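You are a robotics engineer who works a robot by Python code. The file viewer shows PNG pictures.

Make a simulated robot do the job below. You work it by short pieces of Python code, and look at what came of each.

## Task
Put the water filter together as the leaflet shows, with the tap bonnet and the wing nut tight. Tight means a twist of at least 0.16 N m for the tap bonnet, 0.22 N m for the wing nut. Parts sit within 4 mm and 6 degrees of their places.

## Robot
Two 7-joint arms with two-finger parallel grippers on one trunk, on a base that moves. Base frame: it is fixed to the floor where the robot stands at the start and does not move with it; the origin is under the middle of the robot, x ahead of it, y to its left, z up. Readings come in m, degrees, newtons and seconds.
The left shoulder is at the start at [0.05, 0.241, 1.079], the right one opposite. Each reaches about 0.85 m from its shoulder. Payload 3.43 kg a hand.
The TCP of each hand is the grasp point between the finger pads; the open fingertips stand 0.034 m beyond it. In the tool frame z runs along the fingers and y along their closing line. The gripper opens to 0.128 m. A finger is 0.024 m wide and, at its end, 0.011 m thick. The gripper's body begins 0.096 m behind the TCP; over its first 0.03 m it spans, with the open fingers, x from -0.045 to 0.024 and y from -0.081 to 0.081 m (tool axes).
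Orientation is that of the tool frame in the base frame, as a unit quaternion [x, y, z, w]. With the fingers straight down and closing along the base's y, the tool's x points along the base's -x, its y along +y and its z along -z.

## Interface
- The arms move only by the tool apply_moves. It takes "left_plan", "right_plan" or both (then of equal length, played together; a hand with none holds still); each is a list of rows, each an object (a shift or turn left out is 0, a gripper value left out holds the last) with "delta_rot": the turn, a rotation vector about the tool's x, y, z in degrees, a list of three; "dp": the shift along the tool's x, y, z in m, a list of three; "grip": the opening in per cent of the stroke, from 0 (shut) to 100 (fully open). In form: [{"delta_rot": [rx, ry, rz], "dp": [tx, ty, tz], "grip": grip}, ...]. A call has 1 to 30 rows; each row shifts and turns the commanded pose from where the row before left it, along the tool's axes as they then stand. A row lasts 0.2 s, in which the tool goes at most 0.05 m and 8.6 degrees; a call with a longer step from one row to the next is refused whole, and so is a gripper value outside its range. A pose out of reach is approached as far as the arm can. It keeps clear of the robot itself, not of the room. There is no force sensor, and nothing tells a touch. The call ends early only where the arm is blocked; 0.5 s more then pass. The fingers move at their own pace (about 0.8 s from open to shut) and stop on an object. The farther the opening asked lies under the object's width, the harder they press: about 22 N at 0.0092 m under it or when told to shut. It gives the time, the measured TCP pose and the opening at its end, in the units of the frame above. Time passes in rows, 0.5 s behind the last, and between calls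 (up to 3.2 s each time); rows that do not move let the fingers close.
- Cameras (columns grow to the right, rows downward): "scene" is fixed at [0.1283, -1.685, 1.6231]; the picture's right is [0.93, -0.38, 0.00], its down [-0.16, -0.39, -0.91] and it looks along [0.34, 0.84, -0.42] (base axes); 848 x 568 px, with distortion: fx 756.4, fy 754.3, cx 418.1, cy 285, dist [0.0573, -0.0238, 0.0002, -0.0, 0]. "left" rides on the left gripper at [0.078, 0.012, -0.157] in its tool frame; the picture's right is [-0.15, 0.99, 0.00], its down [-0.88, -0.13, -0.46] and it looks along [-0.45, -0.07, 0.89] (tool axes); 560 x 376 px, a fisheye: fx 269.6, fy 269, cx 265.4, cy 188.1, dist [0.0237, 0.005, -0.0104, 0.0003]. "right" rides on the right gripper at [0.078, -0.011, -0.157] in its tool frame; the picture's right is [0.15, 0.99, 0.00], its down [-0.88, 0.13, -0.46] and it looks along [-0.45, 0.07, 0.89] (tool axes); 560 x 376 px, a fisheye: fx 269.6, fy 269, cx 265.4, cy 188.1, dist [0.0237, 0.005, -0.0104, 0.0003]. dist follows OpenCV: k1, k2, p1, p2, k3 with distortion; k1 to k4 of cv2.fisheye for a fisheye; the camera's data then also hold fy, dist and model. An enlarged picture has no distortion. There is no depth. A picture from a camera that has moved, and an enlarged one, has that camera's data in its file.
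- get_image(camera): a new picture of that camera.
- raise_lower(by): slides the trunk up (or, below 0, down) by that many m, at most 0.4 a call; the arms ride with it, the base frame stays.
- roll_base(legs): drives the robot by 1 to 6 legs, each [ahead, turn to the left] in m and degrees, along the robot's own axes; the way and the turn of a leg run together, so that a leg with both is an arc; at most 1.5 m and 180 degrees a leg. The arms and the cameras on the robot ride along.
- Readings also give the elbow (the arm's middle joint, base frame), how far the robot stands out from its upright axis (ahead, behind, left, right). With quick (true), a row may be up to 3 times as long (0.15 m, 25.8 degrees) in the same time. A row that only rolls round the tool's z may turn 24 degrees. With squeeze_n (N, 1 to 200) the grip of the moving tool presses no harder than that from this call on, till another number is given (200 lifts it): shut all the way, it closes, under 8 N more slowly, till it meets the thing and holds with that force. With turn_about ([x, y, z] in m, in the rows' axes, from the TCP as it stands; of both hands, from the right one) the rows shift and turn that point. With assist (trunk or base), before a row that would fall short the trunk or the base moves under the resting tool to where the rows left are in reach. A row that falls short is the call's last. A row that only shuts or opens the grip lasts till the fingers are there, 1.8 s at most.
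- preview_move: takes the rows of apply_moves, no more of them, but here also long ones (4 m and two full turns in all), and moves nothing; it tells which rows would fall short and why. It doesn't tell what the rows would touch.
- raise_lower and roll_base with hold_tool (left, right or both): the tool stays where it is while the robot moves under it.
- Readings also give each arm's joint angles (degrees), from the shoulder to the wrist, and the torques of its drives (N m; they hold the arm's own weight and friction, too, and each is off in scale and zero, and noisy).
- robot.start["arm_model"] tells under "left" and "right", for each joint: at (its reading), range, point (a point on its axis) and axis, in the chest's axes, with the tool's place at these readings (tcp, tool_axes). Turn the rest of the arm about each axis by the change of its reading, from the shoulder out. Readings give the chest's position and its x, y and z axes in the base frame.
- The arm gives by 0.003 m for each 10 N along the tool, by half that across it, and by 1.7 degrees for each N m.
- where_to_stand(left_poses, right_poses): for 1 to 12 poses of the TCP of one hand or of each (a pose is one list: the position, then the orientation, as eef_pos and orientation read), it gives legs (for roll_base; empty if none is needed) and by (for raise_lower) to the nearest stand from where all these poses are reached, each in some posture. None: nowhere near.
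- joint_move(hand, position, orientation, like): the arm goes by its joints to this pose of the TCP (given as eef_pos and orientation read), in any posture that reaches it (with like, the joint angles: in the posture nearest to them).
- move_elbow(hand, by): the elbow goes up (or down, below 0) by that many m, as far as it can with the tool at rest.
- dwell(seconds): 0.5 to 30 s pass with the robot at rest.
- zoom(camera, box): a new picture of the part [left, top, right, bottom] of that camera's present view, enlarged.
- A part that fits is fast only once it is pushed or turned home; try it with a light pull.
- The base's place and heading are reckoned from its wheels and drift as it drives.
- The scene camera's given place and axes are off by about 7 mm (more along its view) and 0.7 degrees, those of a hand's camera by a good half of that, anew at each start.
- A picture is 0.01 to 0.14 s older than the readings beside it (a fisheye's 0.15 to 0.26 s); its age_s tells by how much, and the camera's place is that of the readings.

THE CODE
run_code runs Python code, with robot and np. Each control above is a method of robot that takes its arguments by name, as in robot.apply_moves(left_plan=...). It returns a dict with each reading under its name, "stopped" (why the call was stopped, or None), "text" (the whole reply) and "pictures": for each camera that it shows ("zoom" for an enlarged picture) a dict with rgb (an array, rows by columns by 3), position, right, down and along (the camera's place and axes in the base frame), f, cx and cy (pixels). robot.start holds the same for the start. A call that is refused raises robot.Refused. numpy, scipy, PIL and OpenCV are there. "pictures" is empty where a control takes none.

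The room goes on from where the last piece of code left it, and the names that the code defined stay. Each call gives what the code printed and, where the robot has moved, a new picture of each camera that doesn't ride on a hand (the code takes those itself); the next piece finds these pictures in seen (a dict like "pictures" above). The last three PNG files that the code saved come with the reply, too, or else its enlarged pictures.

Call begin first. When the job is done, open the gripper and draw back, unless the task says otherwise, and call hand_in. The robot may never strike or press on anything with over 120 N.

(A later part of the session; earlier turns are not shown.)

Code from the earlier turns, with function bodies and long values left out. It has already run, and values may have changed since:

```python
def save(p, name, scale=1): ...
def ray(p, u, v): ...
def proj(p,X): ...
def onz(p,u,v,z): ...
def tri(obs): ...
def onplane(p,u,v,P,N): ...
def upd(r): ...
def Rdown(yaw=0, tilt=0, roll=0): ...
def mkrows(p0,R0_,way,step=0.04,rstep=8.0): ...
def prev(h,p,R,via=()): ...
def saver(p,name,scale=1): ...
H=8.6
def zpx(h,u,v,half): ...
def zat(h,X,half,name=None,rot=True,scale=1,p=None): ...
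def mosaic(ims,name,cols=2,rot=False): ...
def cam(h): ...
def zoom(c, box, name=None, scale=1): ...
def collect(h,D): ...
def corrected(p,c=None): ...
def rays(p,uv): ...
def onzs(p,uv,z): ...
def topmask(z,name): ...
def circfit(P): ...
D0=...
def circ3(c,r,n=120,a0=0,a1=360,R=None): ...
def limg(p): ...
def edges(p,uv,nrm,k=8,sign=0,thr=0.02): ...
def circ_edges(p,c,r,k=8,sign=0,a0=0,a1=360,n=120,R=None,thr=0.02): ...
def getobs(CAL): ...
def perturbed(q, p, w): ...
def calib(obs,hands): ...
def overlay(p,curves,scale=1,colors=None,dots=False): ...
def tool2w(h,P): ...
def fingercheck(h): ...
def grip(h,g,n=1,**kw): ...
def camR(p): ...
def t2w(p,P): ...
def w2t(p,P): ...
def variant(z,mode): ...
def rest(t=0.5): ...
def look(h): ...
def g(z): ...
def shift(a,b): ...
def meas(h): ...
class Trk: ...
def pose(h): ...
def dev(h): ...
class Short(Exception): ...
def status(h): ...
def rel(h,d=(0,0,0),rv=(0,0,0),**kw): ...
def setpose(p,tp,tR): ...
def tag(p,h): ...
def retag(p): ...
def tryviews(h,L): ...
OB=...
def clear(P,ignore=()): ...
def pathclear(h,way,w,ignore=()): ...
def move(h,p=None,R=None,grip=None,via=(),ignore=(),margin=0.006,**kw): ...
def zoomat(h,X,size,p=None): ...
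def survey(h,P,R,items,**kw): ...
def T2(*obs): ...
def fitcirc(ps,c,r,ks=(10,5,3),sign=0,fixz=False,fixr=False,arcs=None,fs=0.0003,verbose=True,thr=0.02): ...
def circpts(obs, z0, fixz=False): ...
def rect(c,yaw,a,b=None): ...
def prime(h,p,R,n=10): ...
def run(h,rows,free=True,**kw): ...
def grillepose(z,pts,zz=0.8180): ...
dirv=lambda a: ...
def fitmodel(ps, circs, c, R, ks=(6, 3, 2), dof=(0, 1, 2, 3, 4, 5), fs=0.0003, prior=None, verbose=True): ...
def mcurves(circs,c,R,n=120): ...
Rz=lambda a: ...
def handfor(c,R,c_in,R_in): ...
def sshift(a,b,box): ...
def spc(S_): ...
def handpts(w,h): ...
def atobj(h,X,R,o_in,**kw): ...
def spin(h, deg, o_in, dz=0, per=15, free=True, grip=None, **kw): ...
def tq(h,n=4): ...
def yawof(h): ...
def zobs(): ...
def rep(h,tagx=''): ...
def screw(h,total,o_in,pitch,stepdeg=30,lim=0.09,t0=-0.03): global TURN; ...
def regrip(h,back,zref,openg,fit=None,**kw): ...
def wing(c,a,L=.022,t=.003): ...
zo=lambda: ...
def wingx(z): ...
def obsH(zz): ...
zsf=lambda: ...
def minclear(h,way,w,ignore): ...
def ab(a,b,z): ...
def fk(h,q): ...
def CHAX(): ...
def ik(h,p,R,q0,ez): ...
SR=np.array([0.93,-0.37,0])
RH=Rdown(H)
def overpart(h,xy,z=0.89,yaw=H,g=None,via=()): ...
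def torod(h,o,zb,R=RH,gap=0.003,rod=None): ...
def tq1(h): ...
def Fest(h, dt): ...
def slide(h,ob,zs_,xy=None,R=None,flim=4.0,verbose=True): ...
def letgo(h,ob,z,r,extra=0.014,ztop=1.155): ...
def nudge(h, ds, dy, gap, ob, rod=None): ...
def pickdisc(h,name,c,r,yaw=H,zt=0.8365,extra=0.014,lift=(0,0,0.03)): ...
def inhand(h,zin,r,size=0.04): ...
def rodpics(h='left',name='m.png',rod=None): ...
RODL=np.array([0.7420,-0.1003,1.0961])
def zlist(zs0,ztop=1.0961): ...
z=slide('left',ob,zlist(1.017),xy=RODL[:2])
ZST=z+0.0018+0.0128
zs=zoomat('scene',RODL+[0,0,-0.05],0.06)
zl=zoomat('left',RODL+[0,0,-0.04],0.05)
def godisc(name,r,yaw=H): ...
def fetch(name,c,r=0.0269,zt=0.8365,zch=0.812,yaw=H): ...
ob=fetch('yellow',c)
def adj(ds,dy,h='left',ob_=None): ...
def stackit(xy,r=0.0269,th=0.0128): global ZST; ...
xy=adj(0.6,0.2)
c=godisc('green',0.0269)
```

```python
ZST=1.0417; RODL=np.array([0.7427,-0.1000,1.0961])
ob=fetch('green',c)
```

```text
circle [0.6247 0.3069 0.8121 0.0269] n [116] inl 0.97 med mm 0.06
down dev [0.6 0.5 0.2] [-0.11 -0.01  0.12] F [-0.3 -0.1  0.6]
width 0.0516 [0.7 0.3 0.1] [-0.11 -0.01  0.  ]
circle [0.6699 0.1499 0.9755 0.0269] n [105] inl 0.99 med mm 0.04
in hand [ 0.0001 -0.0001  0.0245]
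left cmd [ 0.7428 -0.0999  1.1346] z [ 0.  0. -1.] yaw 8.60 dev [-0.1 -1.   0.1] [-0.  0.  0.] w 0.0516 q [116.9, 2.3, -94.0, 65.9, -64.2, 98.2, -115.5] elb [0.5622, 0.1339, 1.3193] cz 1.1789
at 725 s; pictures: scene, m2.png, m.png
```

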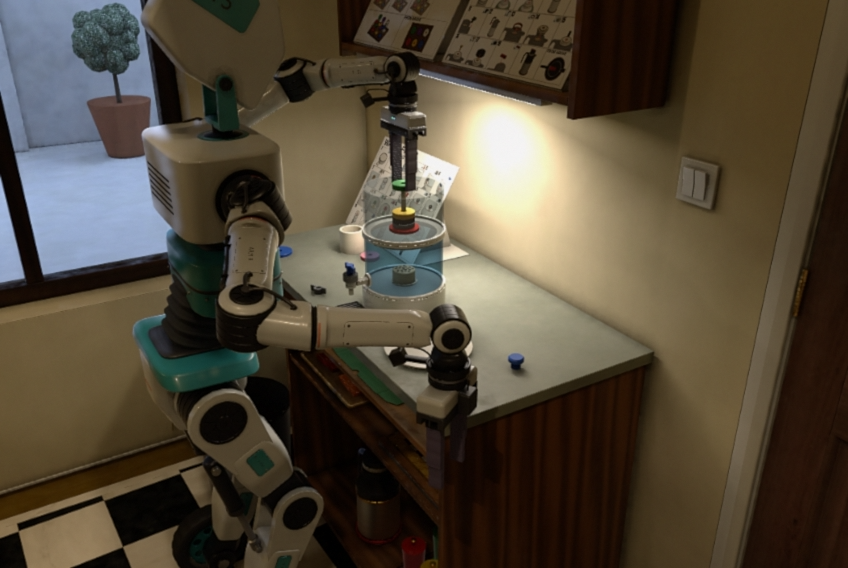

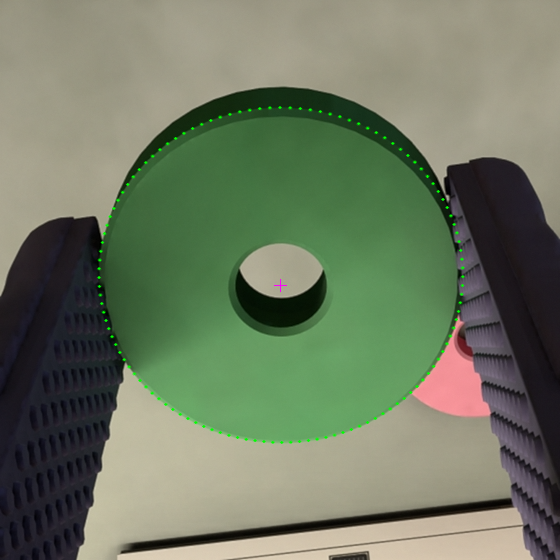

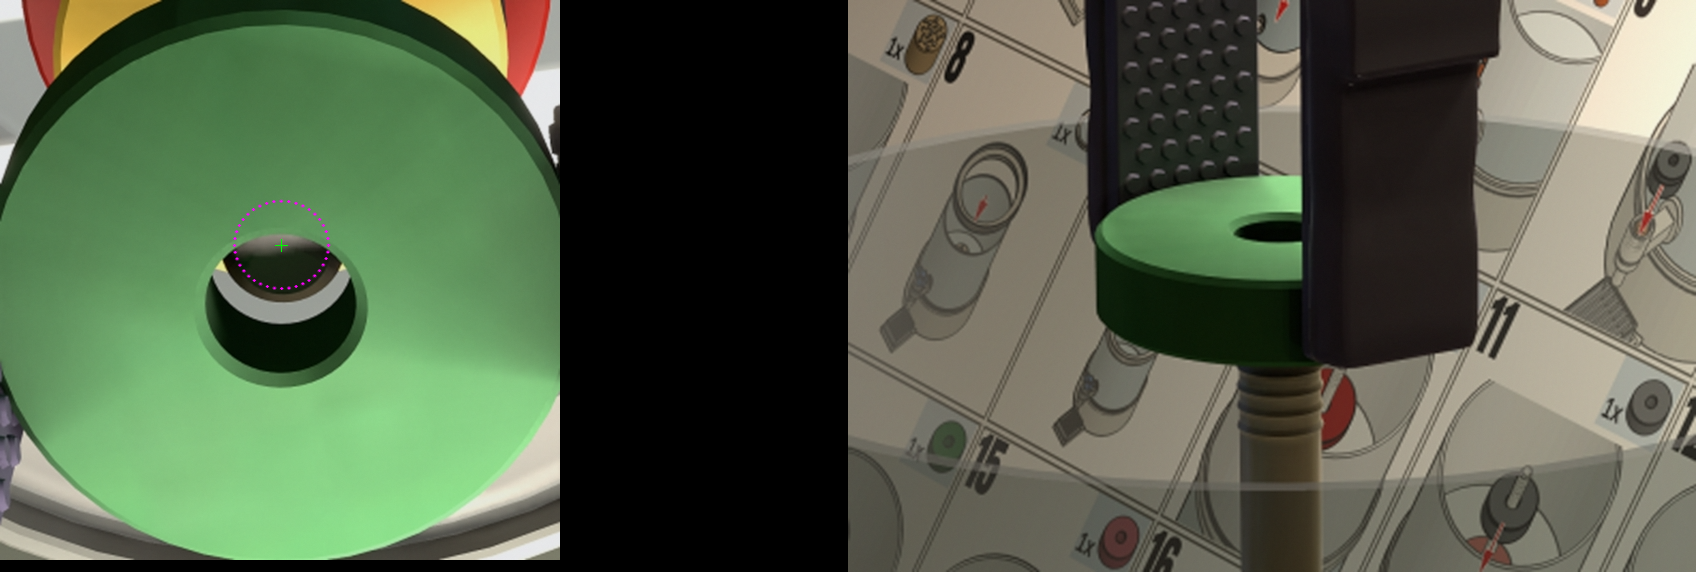

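```python
stackit(adj(0,0))
move('left',[0.72,0.24,0.96],Rdown(H),via=[(np.array([0.68,0.12,1.155]),RH),(np.array([0.70,0.22,1.05]),RH)])
SL=np.array([0.725,0.275,0.868])
l=look('left'); za=zoomat('left',SL-[0,0,0.02],0.07,l)
move('left',[0.745,0.22,0.95],Rdown(112),via=[(np.array([0.73,0.23,0.96]),Rdown(60))])
l=look('left'); zb=zoomat('left',SL-[0,0,0.02],0.07,l); zs=zoomat('scene',SL-[0,0,0.03],0.05)
mosaic([overlay(za,[circ3(SL,0.036)]),overlay(zb,[circ3(SL,0.036)]),l],'m2.png',3); save(zs,'s2.png')
```

```text
1.0951 dev [-0.   0.1  0.9] F [-0.2  0.4  0.7]
1.0921 dev [ 0.1 -1.2 -1.2] F [-0.2 -0.1 -0.4]
1.0881 dev [ 0.5 -0.8  1. ] F [-0.1 -0.   0.6]
1.0781 dev [-0.7 -1.1  0.1] F [-0.1  0.1 -0.3]
1.0621 dev [-0.  -1.1 -0.4] F [ 0.4 -0.1 -0.6]
1.0477 dev [-0.8 -0.7 -0.6] F [0.  0.1 0.1]
1.0447 dev [ 1.8 -0.7 -0.4] F [-0.1  0.   0.5]
1.0427 dev [ 0.2 -0.2 -0.2] F [-0.1 -0.   1.4]
1.0412 dev [ 0.1 -0.2  1.3] F [-0.3  0.   4.5]
touch at 1.0412000000000001
stack top 1.0558
left cmd [0.72 0.24 0.96] z [ 0. -0. -1.] yaw 8.60 dev [-0.2  0.5 -0.3] [-0.23 -0.02  0.12] w 0.0674 q [101.9, 53.2, -104.3, 90.8, -82.9, 85.2, -143.5] elb [0.446, 0.3643, 1.2207] cz 1.1821
left cmd [0.745 0.22  0.95 ] z [-0. -0. -1.] yaw 112.00 dev [ 0.2 -0.2 -0.5] [-0.12  0.22  0.02] w 0.0674 q [101.6, 46.6, -107.1, 85.3, -81.1, 82.3, -39.8] elb [0.473, 0.344, 1.222] cz 1.1848
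at 743 s; pictures: scene, m.png, m2.png, s2.png
```

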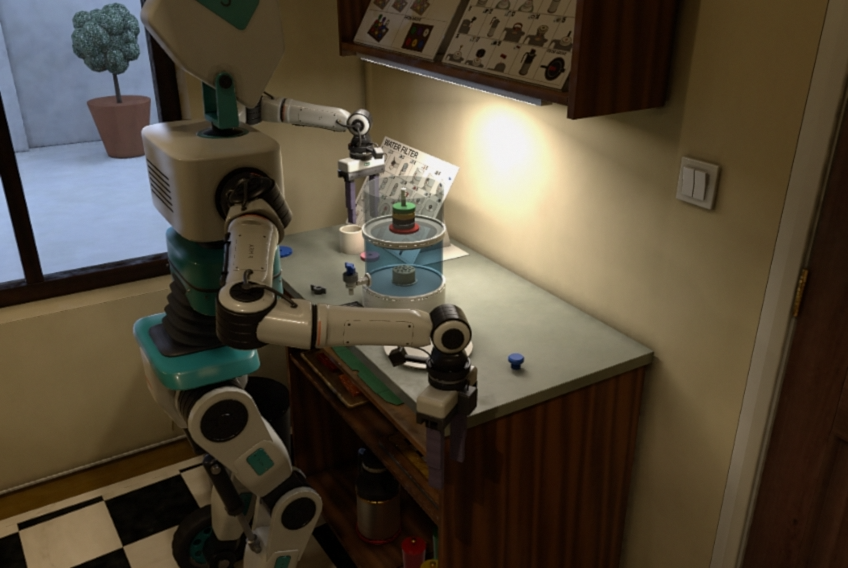

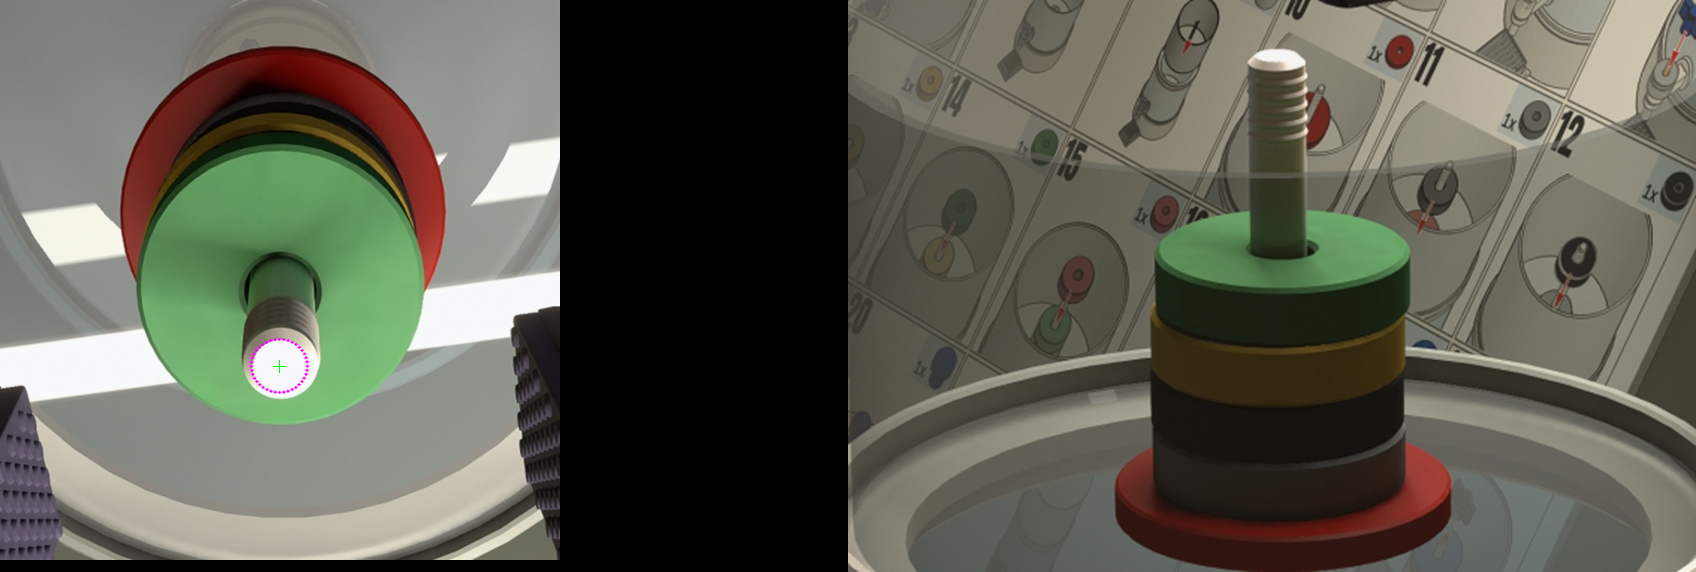

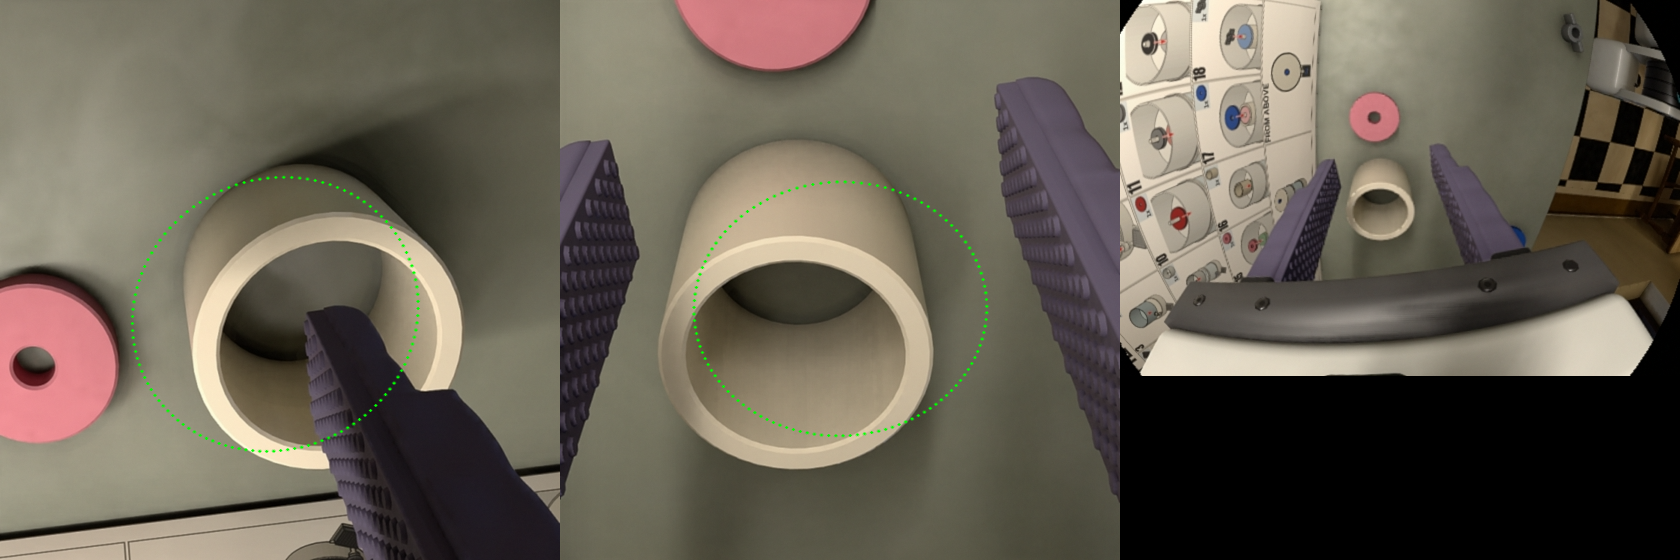

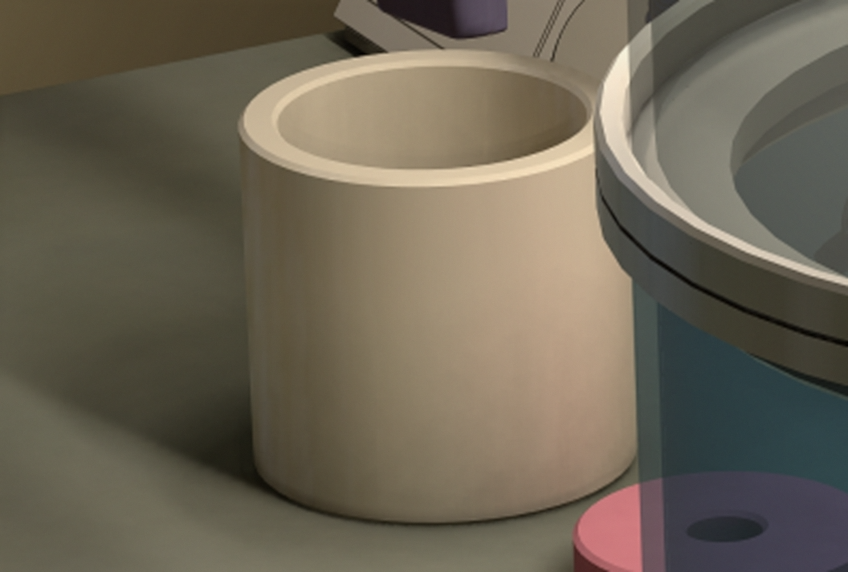

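```python
X,e=T2((za,328,338),(zb,236,352)); print(X,e)
ci=fitcirc([za,zb],X,0.028,ks=(10,5,3),arcs=[[(170,360)],None])
co=fitcirc([za,zb],ci[:3],0.0345,ks=(6,4,3),arcs=[[(170,360)],None])
mosaic([overlay(p_,[circ3(ci[:3],ci[3]),circ3(co[:3],co[3]),circ3(np.r_[co[:2],0.801],co[3])]) for p_ in (za,zb)],'m.png')
OB['sleeve']=[co[0],co[1],0.035,0.8,0.866,0]
for yaw in (60,75,90,100,112):
    R=Rdown(yaw); t=np.r_[D0['pink'][:2],0.8365]
    print(yaw,{k:round(v*1000) for k,v in clear(t+R.apply(handpts(0.068,'left')),['pink','table']).items() if v<0.06})
```

```text
[0.732  0.2909 0.8615] [0.0008, 0.0008]
circle [0.7328 0.2904 0.8667 0.0278] n [27, 120] inl 0.88 med mm 0.04
circle [0.7328 0.2901 0.8671 0.0347] n [26, 119] inl 0.9 med mm 0.06
60 {'sleeve': 13, 'leaflet': 29}
75 {'sleeve': 26, 'leaflet': 26}
90 {'sleeve': 36, 'leaflet': 26}
100 {'sleeve': 42, 'leaflet': 27}
112 {'sleeve': 44, 'leaflet': 25}
at 743 s; pictures: m.png
```

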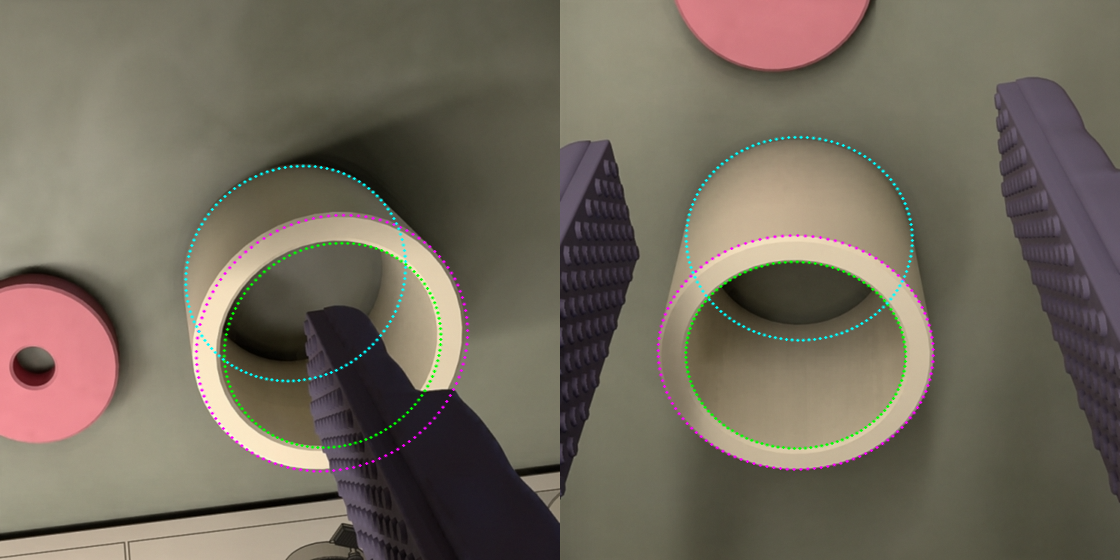

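```python
SLV=co.copy()
overpart('left',D0['pink'],0.875,yaw=105,via=[(np.r_[D0['pink'][:2],0.93],Rdown(105))])
l=look('left'); zl=zoomat('left',D0['pink'][:3],0.055,l)
c=fitcirc([zl],D0['pink'][:3],0.0269,fixz=True,fixr=True)
assert np.linalg.norm(c[:2]-np.array(D0['pink'][:2]))<0.003
RODL=np.array([0.7424,-0.1001,1.0961])
ob=fetch('pink',c,yaw=105)
```

```text
left cmd [0.758  0.2077 0.875 ] z [-0.  0. -1.] yaw 105.00 dev [-1.1  0.5 -1.1] [ 0.21  0.27 -0.05] w 0.0674 q [92.9, 42.4, -108.3, 80.8, -85.1, 74.5, -46.3] elb [0.4961, 0.3312, 1.1882] cz 1.1848
circle [0.7586 0.2077 0.812  0.0269] n [120] inl 0.96 med mm 0.11
circle [0.7583 0.2075 0.812  0.0269] n [112] inl 0.8 med mm 0.18
down dev [ 0.2  1.  -0.5] [0.07 0.09 0.11] F [-0.  -0.   0.1]
width 0.0515 [ 0.2  0.9 -0.5] [0.07 0.09 0.11]
circle [0.6706 0.1499 0.9755 0.0269] n [105] inl 0.94 med mm 0.03
in hand [-0.0006 -0.0001  0.0245]
left cmd [ 0.7418 -0.1001  1.1346] z [-0.  0. -1.] yaw 8.60 dev [ 0.6 -0.9  0.8] [ 0.11  0.01 -0.22] w 0.0515 q [116.0, 2.4, -93.2, 66.4, -65.2, 98.4, -115.3] elb [0.5656, 0.1365, 1.3158] cz 1.1852
at 756 s; pictures: scene, m2.png, m.png
```

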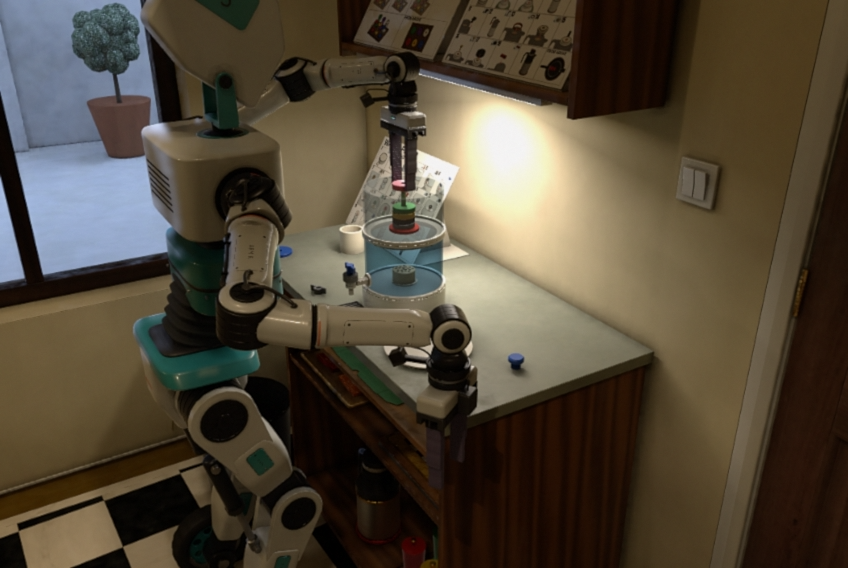

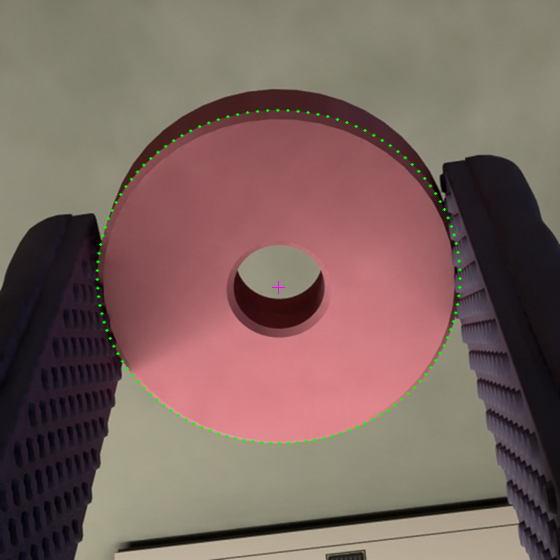

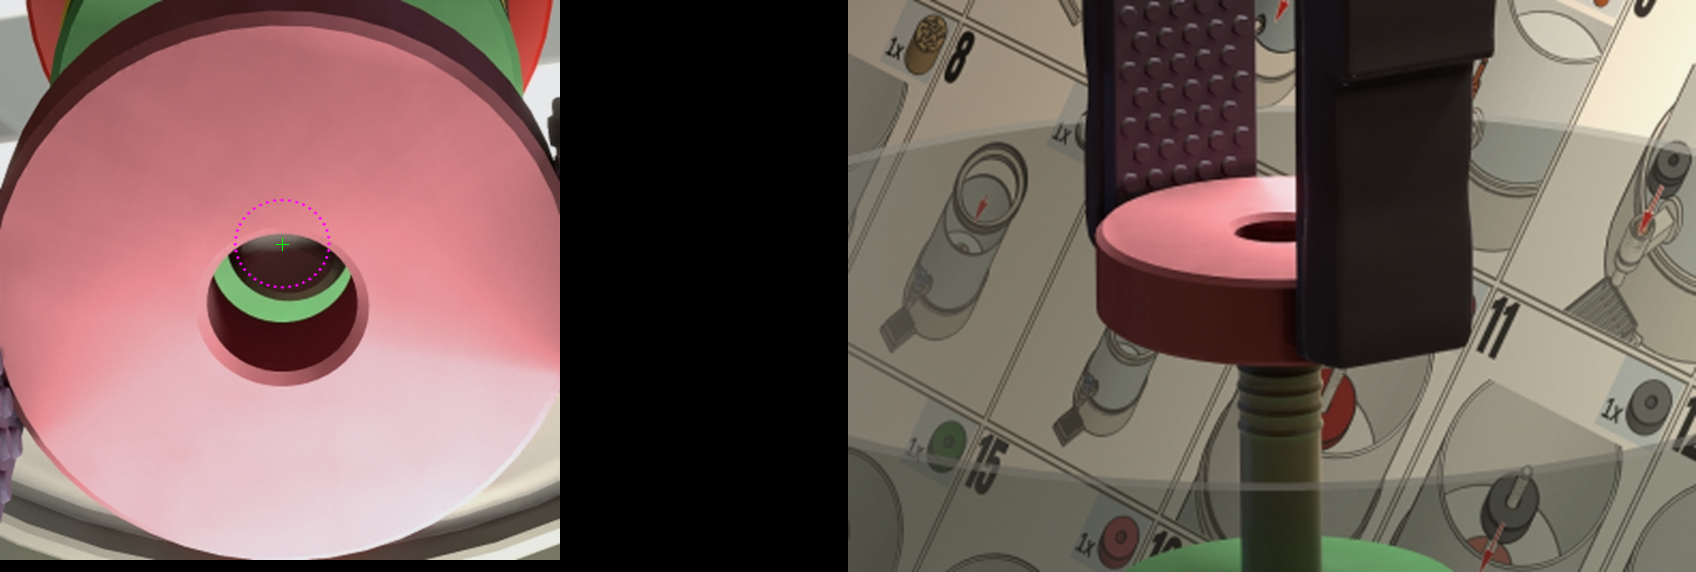

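```python
ZST=1.0555
stackit(adj(-0.4,0.4))
overpart('left',SLV,0.915,via=[(np.array([0.68,0.12,1.155]),RH),(np.r_[SLV[:2],1.0],RH)],g=66)
l=look('left'); zl=zoomat('left',SLV[:3]-[0,0,0.015],0.055,l)
ci=fitcirc([zl],np.r_[SLV[:2],0.8635],0.0285,fixz=True); co=fitcirc([zl],np.r_[SLV[:2],0.8635],0.035,fixz=True,ks=(6,4,3))
mosaic([overlay(zl,[circ3(ci[:3],ci[3]),circ3(co[:3],co[3]),circ3(np.r_[co[:2],0.801],co[3])]),l],'m2.png')
```

```text
1.0951 dev [-0.3 -1.5  1.1] F [-0.2  0.2  0.9]
1.0921 dev [-0.5 -0.9  0.2] F [ 0. -0. -0.]
1.0881 dev [ 0.3 -2.1  0.4] F [ 0.1  0.1 -0.4]
1.0781 dev [ 1.4 -1.4 -0.3] F [-0.3  0.2  0.3]
1.0615 dev [ 0.1 -0.6 -1.4] F [-0.2 -0.2 -0.1]
1.0585 dev [ 0.2 -0.8 -0.8] F [ 0.2 -0.1 -0. ]
1.0565 dev [ 0.8 -0.7 -1.6] F [ 0.3 -0.1 -0.4]
1.055 dev [ 0.7 -0.6 -0.1] F [-0.1  0.5  2.5]
1.0535 dev [ 0.6 -0.6  1.3] F [0.1 0.4 6.2]
touch at 1.0535
stack top 1.0681
left cmd [0.7328 0.2901 0.915 ] z [ 0.  0. -1.] yaw 8.60 dev [-1.7  0.2  0.5] [ 0.12 -0.1  -0.22] w 0.0845 q [95.7, 54.2, -104.1, 82.4, -85.5, 81.1, -152.9] elb [0.4447, 0.3675, 1.1973] cz 1.1826
circle [0.7336 0.2902 0.8635 0.0281] n [120] inl 1.0 med mm 0.04
circle [0.7336 0.2901 0.8635 0.0351] n [100] inl 0.85 med mm 0.06
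at 770 s; pictures: scene, m.png, m2.png
```

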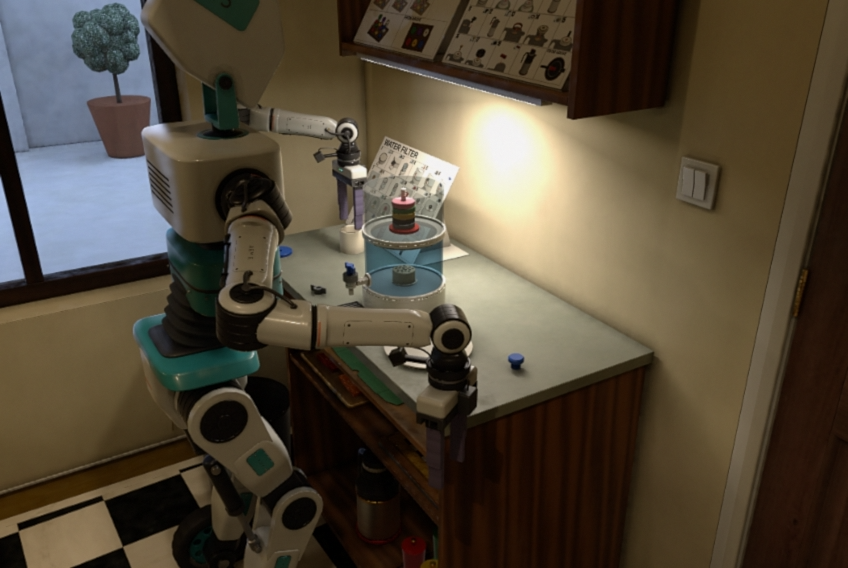

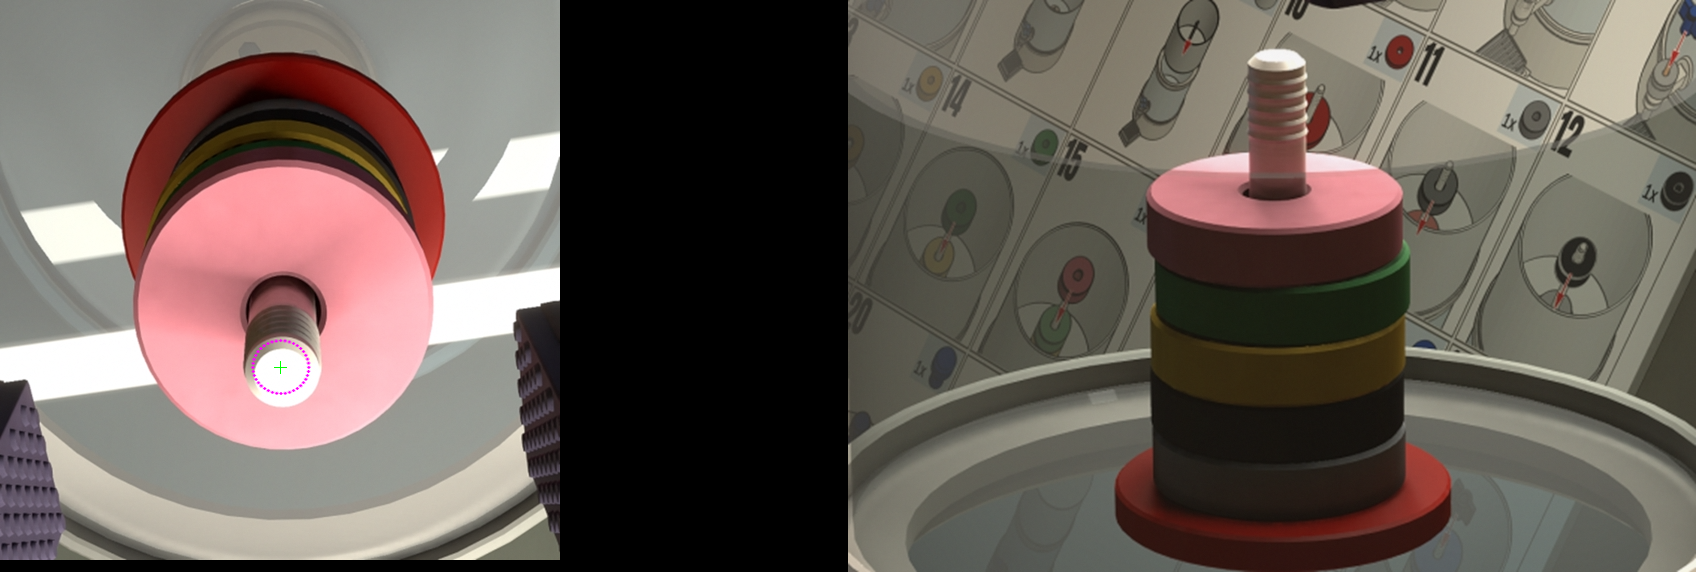

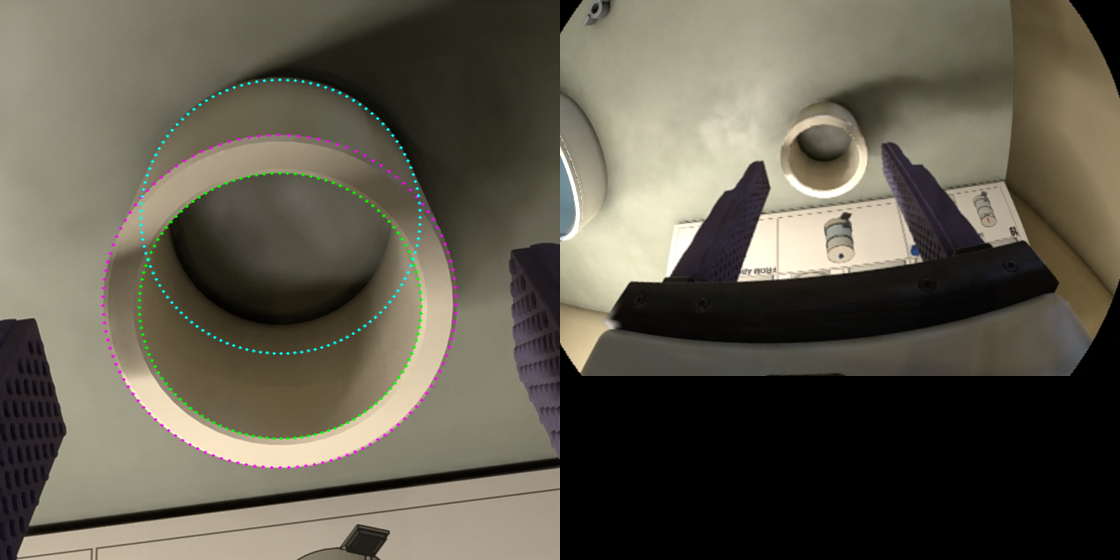

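```python
move('left',np.r_[co[:2],0.875],RH,ignore=['sleeve'],step=0.015,quiet=True)
z=zoomat('left',co[:3],0.055); c2=fitcirc([z],co[:3],0.0281,fixz=True,fixr=True)
assert np.linalg.norm(c2[:2]-co[:2])<0.003
t0=tq1('left'); move('left',np.r_[c2[:2],0.842],RH,ignore=['sleeve'],step=0.012,quiet=True); print(Fest('left',tq1('left')-t0).round(1))
w=0.070/0.00128
robot.apply_moves(left_plan=[{'grip':float(x)} for x in (w+5,w+2,w-1,w-4)]); print(grip('left',w-12,2))
OB.pop('sleeve')
move('left',[0.67,0.16,1.0],RH,via=[(np.r_[c2[:2],0.89],RH)],quiet=True,step=0.03)
o,z,cc=inhand('left',0.842-0.8635,0.0281,size=0.05)
mosaic([overlay(z,[circ3(cc[:3],cc[3]),cc[:3]])],'m2.png',1)
ob=np.array([o[0],o[1],0.042]); RODL=np.array([0.7425,-0.0999,1.0961])
t=np.r_[RODL[:2],1.072]-RH.apply(ob)
move('left',t,RH,via=[(np.array([0.67,0.14,1.16]),RH),(np.r_[t[:2],1.16],RH),(t+[0,0,0.01],RH)],ignore=['rod'])
l=look('left'); zl=zoomat('left',np.r_[RODL[:2],1.10],0.045,l); zs=zoomat('scene',np.r_[RODL[:2],1.07],0.04)
mosaic([zl,zs],'m.png')
```

```text
circle [0.7332 0.2914 0.8635 0.0281] n [118] inl 0.97 med mm 0.06
[ 0.1  0.  -0.2]
0.0692
circle [0.6703 0.1599 1.0215 0.0281] n [106] inl 1.0 med mm 0.04
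in hand [-0.0002 -0.0001 -0.0215]
left cmd [ 0.7422 -0.0998  1.114 ] z [ 0.  0. -1.] yaw 8.60 dev [ 0.8 -1.1 -0.9] [ 0.12 -0.11 -0.34] w 0.0692 q [115.1, 3.2, -95.6, 69.4, -65.2, 95.0, -114.3] elb [0.5652, 0.14, 1.3127] cz 1.1849
at 780 s; pictures: scene, m2.png, m.png
```

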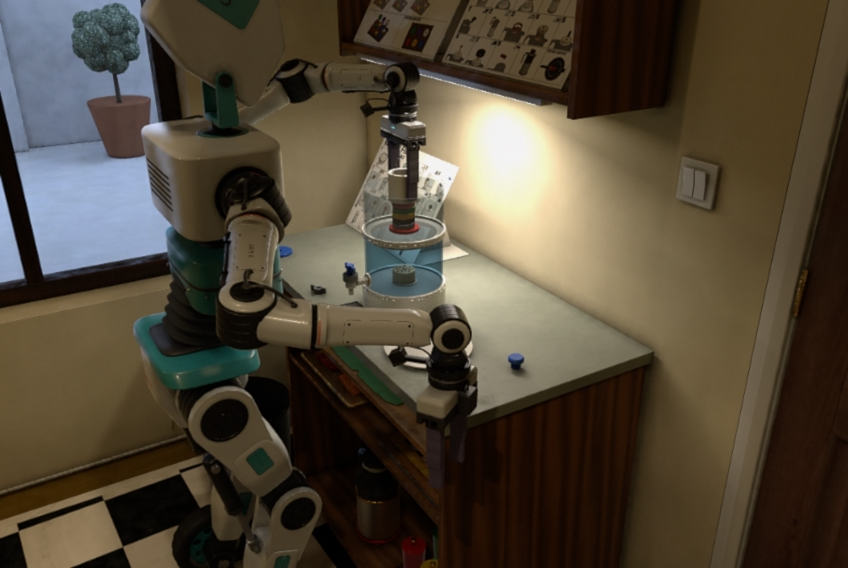

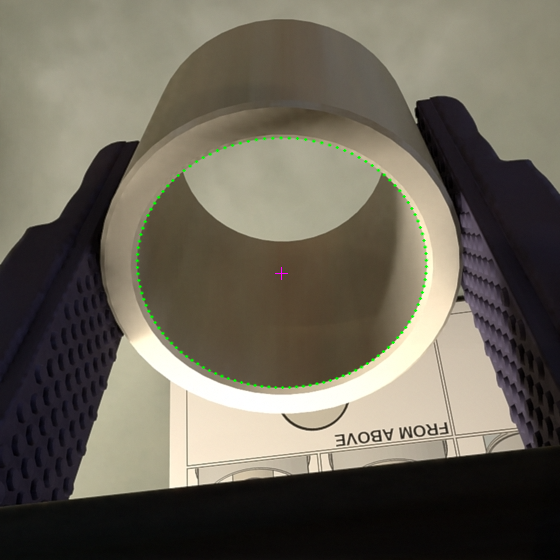

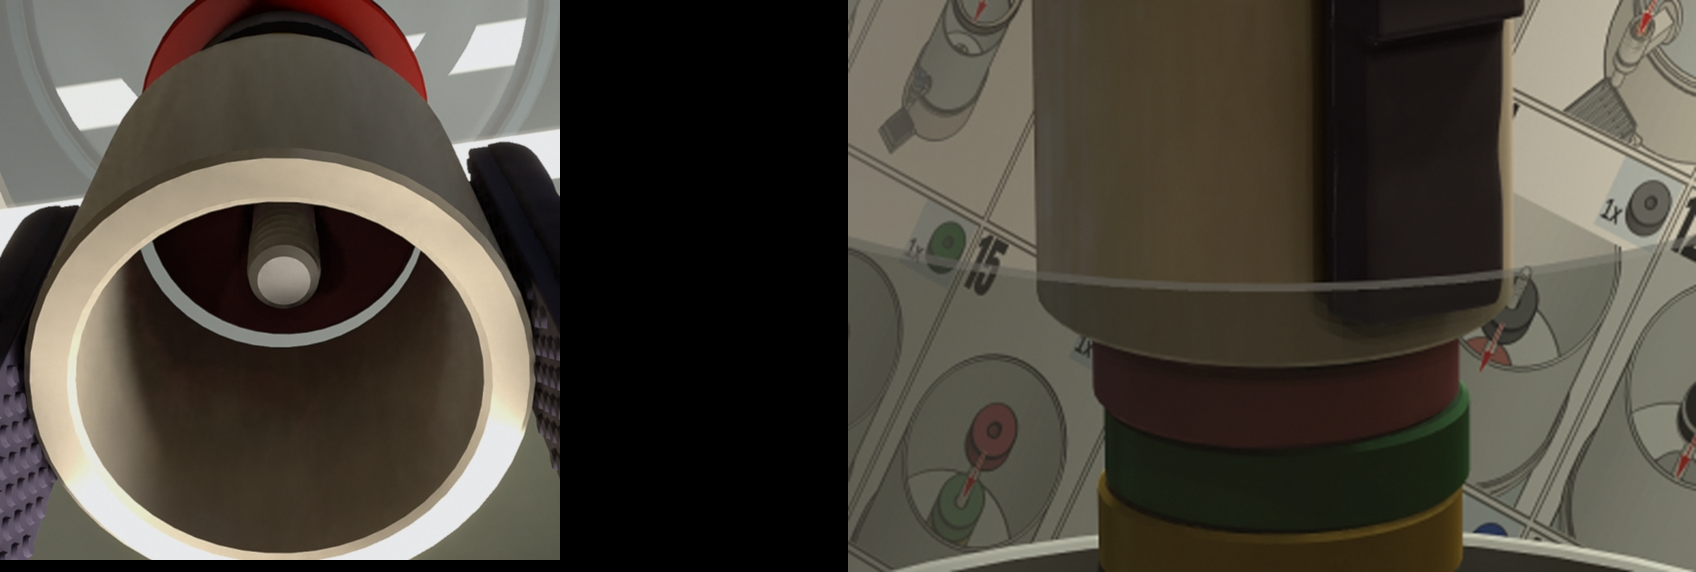

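```python
xy=adj(0.6,0.3); print(xy)
z=slide('left',ob,[1.069,1.066,1.063,1.058,1.055,1.052,1.047,1.042,1.036,1.028,1.02,1.013,1.009,1.006,1.0045,1.003,1.0015,1.0],xy=xy,flim=5)
zs=zoomat('scene',RODL+[0,0,-0.05],0.06); zl=zoomat('left',RODL+[0,0,-0.03],0.05)
mosaic([zl,zs],'m.png')
```

```text
[ 0.7433 -0.0995]
1.069 dev [ 0.2 -0.9 -0.1] F [-0.1  0.3  0.9]
1.066 dev [-1.3  0.2 -0.5] F [ 0.3  0.  -0.6]
1.063 dev [-0.1 -0.2 -0.5] F [-0.2 -0.1  0.5]
1.058 dev [ 0.3 -1.2 -0.6] F [-0.1  0.  -0.2]
1.055 dev [ 0.5 -0.9  1.5] F [ 0.5  0.1 -0.8]
1.052 dev [-1.9 -1.1 -0. ] F [-0.7 -0.2  0.7]
1.047 dev [-1.1 -0.3  1.1] F [ 0.1 -0.   0.2]
1.042 dev [-0.3  0.2  1.1] F [-0.1  0.1  0.2]
1.036 dev [0.1 0.1 0.6] F [ 0.   0.  -1.2]
1.028 dev [-0.9 -0.6  1.3] F [ 0.2 -0.2  0.7]
1.02 dev [-0.1 -0.1  0.6] F [-0.2  0.2 -0.8]
1.013 dev [-0.6 -0.4 -0. ] F [-0.1 -0.   0.7]
1.009 dev [-0.5 -0.2  0.6] F [ 0.3 -0.  -0.3]
1.006 dev [-0.2  1.2  0.7] F [ 0.2  0.1 -0.2]
1.0045 dev [-0.3 -0.9  1.3] F [0.1 0.  0.3]
1.003 dev [-0.3 -0.8  2.7] F [ 0.5 -0.5  2.4]
1.0015 dev [-0.3 -0.9  4.2] F [0.3 0.  5. ]
touch at 1.0015
at 788 s; pictures: scene, m.png
```

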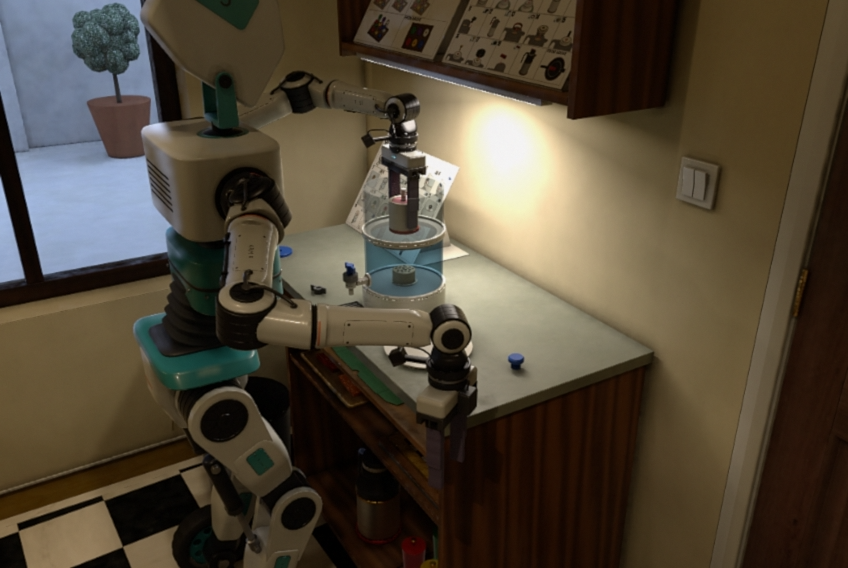

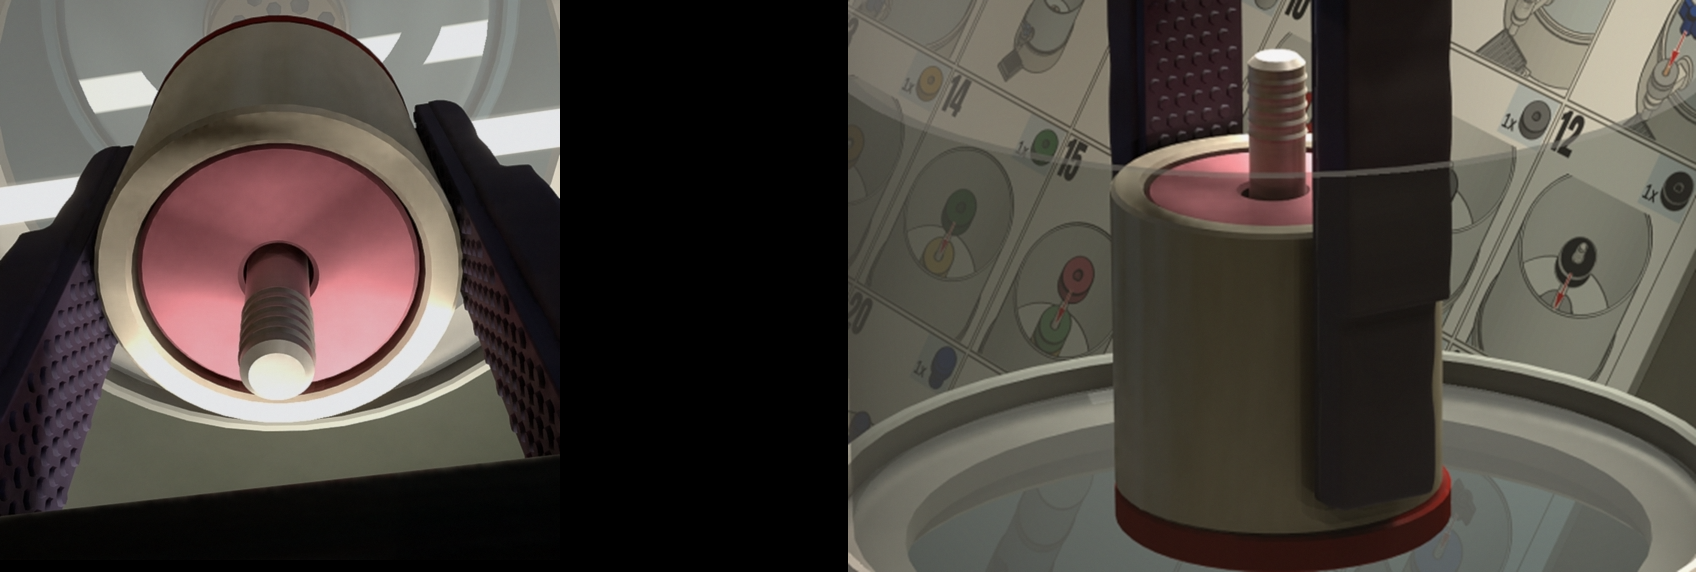

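```python
letgo('left',ob,1.0038,0.035); ZST=1.068; OB['stack'][4]=ZST
rest(); zs=zoomat('scene',RODL+[0,0,-0.05],0.06); zl=zoomat('left',RODL+[0,0,-0.04],0.05)
mosaic([overlay(zl,[RODL,circ3(RODL,0.0045,40)]),zs],'m.png')
c=godisc('blue',0.0357,yaw=30)
```

```text
left cmd [0.5314 0.3469 0.875 ] z [-0. -0. -1.] yaw 30.00 dev [ 0.2 -0.7  1.5] [-0.11 -0.03 -0.34] w 0.0857 q [98.0, 92.7, -112.0, 116.4, -96.6, 77.6, -134.6] elb [0.2439, 0.4074, 1.1792] cz 1.1844
circle [0.5307 0.3474 0.8081 0.0357] n [106] inl 0.86 med mm 0.11
at 798 s; pictures: scene, m.png, m2.png
```

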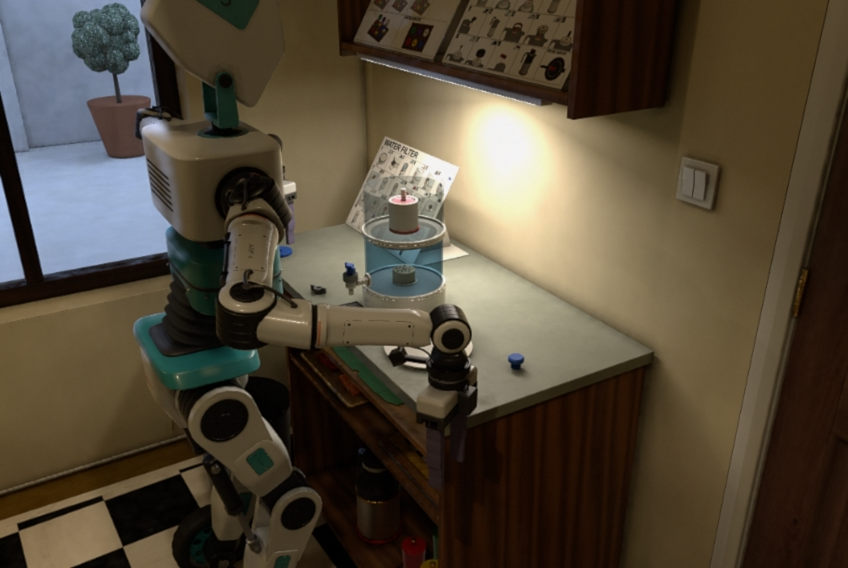

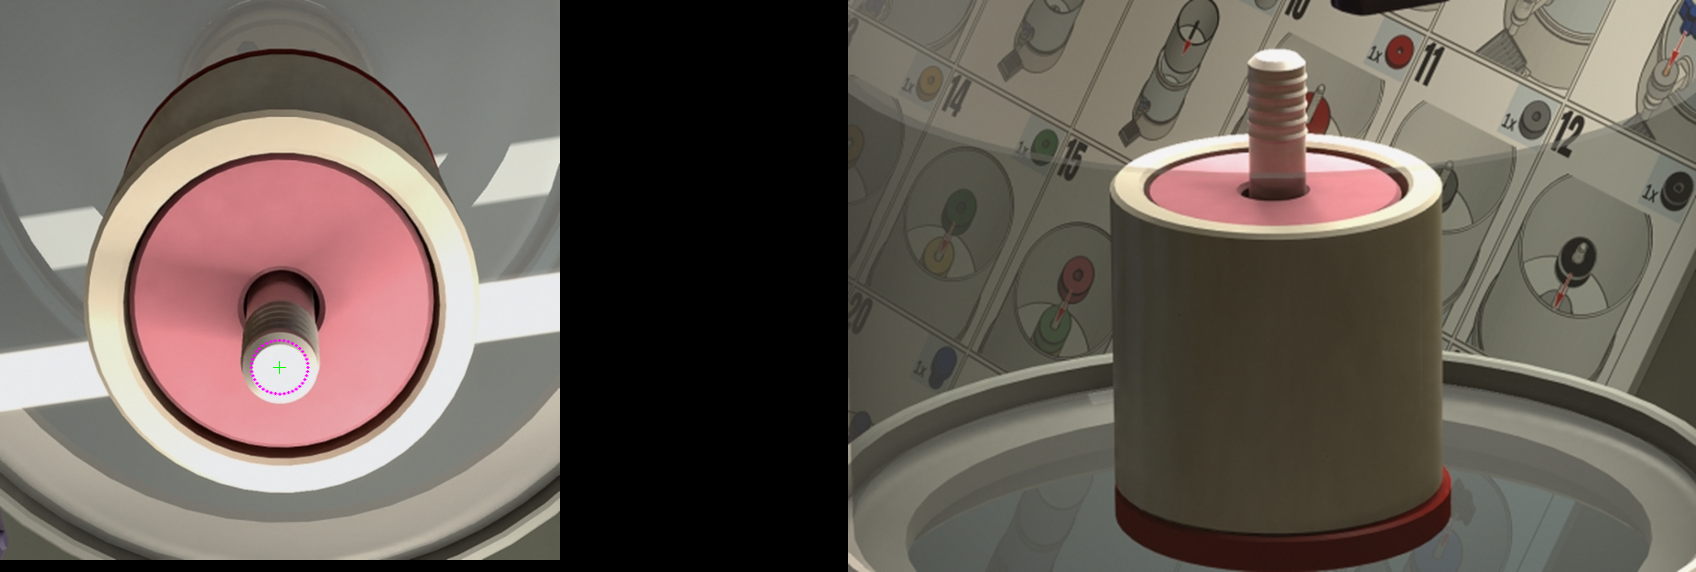

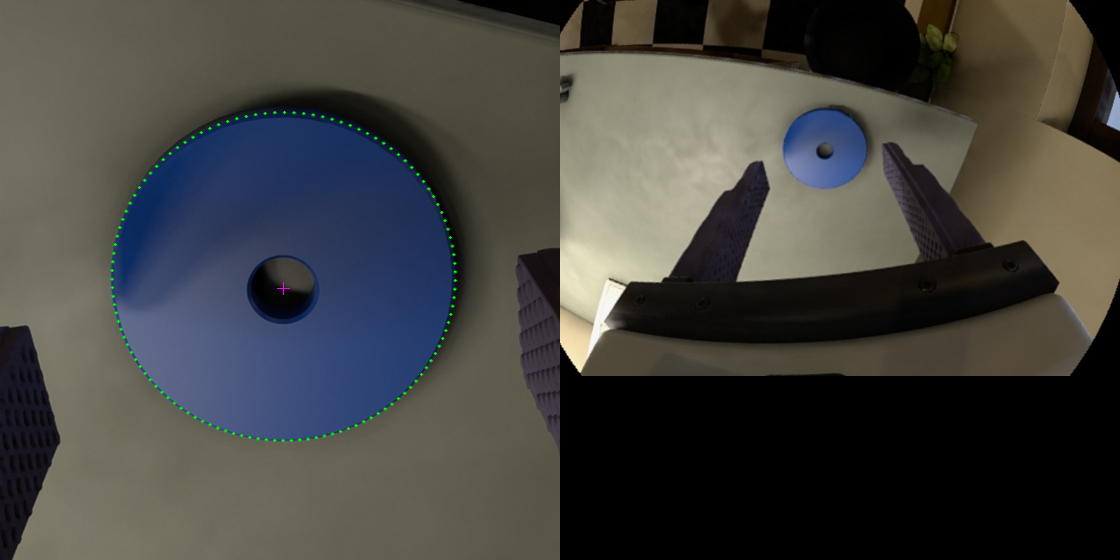

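```python
RODL=np.array([0.7428,-0.0998,1.0961])
ob=fetch('blue',c,r=0.0357,zt=0.8358,zch=0.8078,yaw=30)
```

```text
circle [0.5304 0.3463 0.8081 0.0357] n [101] inl 0.9 med mm 0.14
down dev [-0.  -0.4  1.4] [-0.11 -0.03 -0.34] F [-0.1  0.1 -0. ]
width 0.0699 [-0.  -0.4  1.4] [-0.11 -0.03  0.02]
circle [0.6712 0.1497 0.972  0.0357] n [106] inl 0.9 med mm 0.16
in hand [-0.0012 -0.0004  0.028 ]
left cmd [ 0.7416 -0.0996  1.1339] z [ 0.  0. -1.] yaw 8.60 dev [-1.5 -0.1 -1.3] [-0.    0.   -0.11] w 0.0699 q [117.4, 2.4, -94.7, 66.4, -63.5, 97.8, -115.5] elb [0.5604, 0.1335, 1.3182] cz 1.1788
at 809 s; pictures: scene, m2.png, m.png
```

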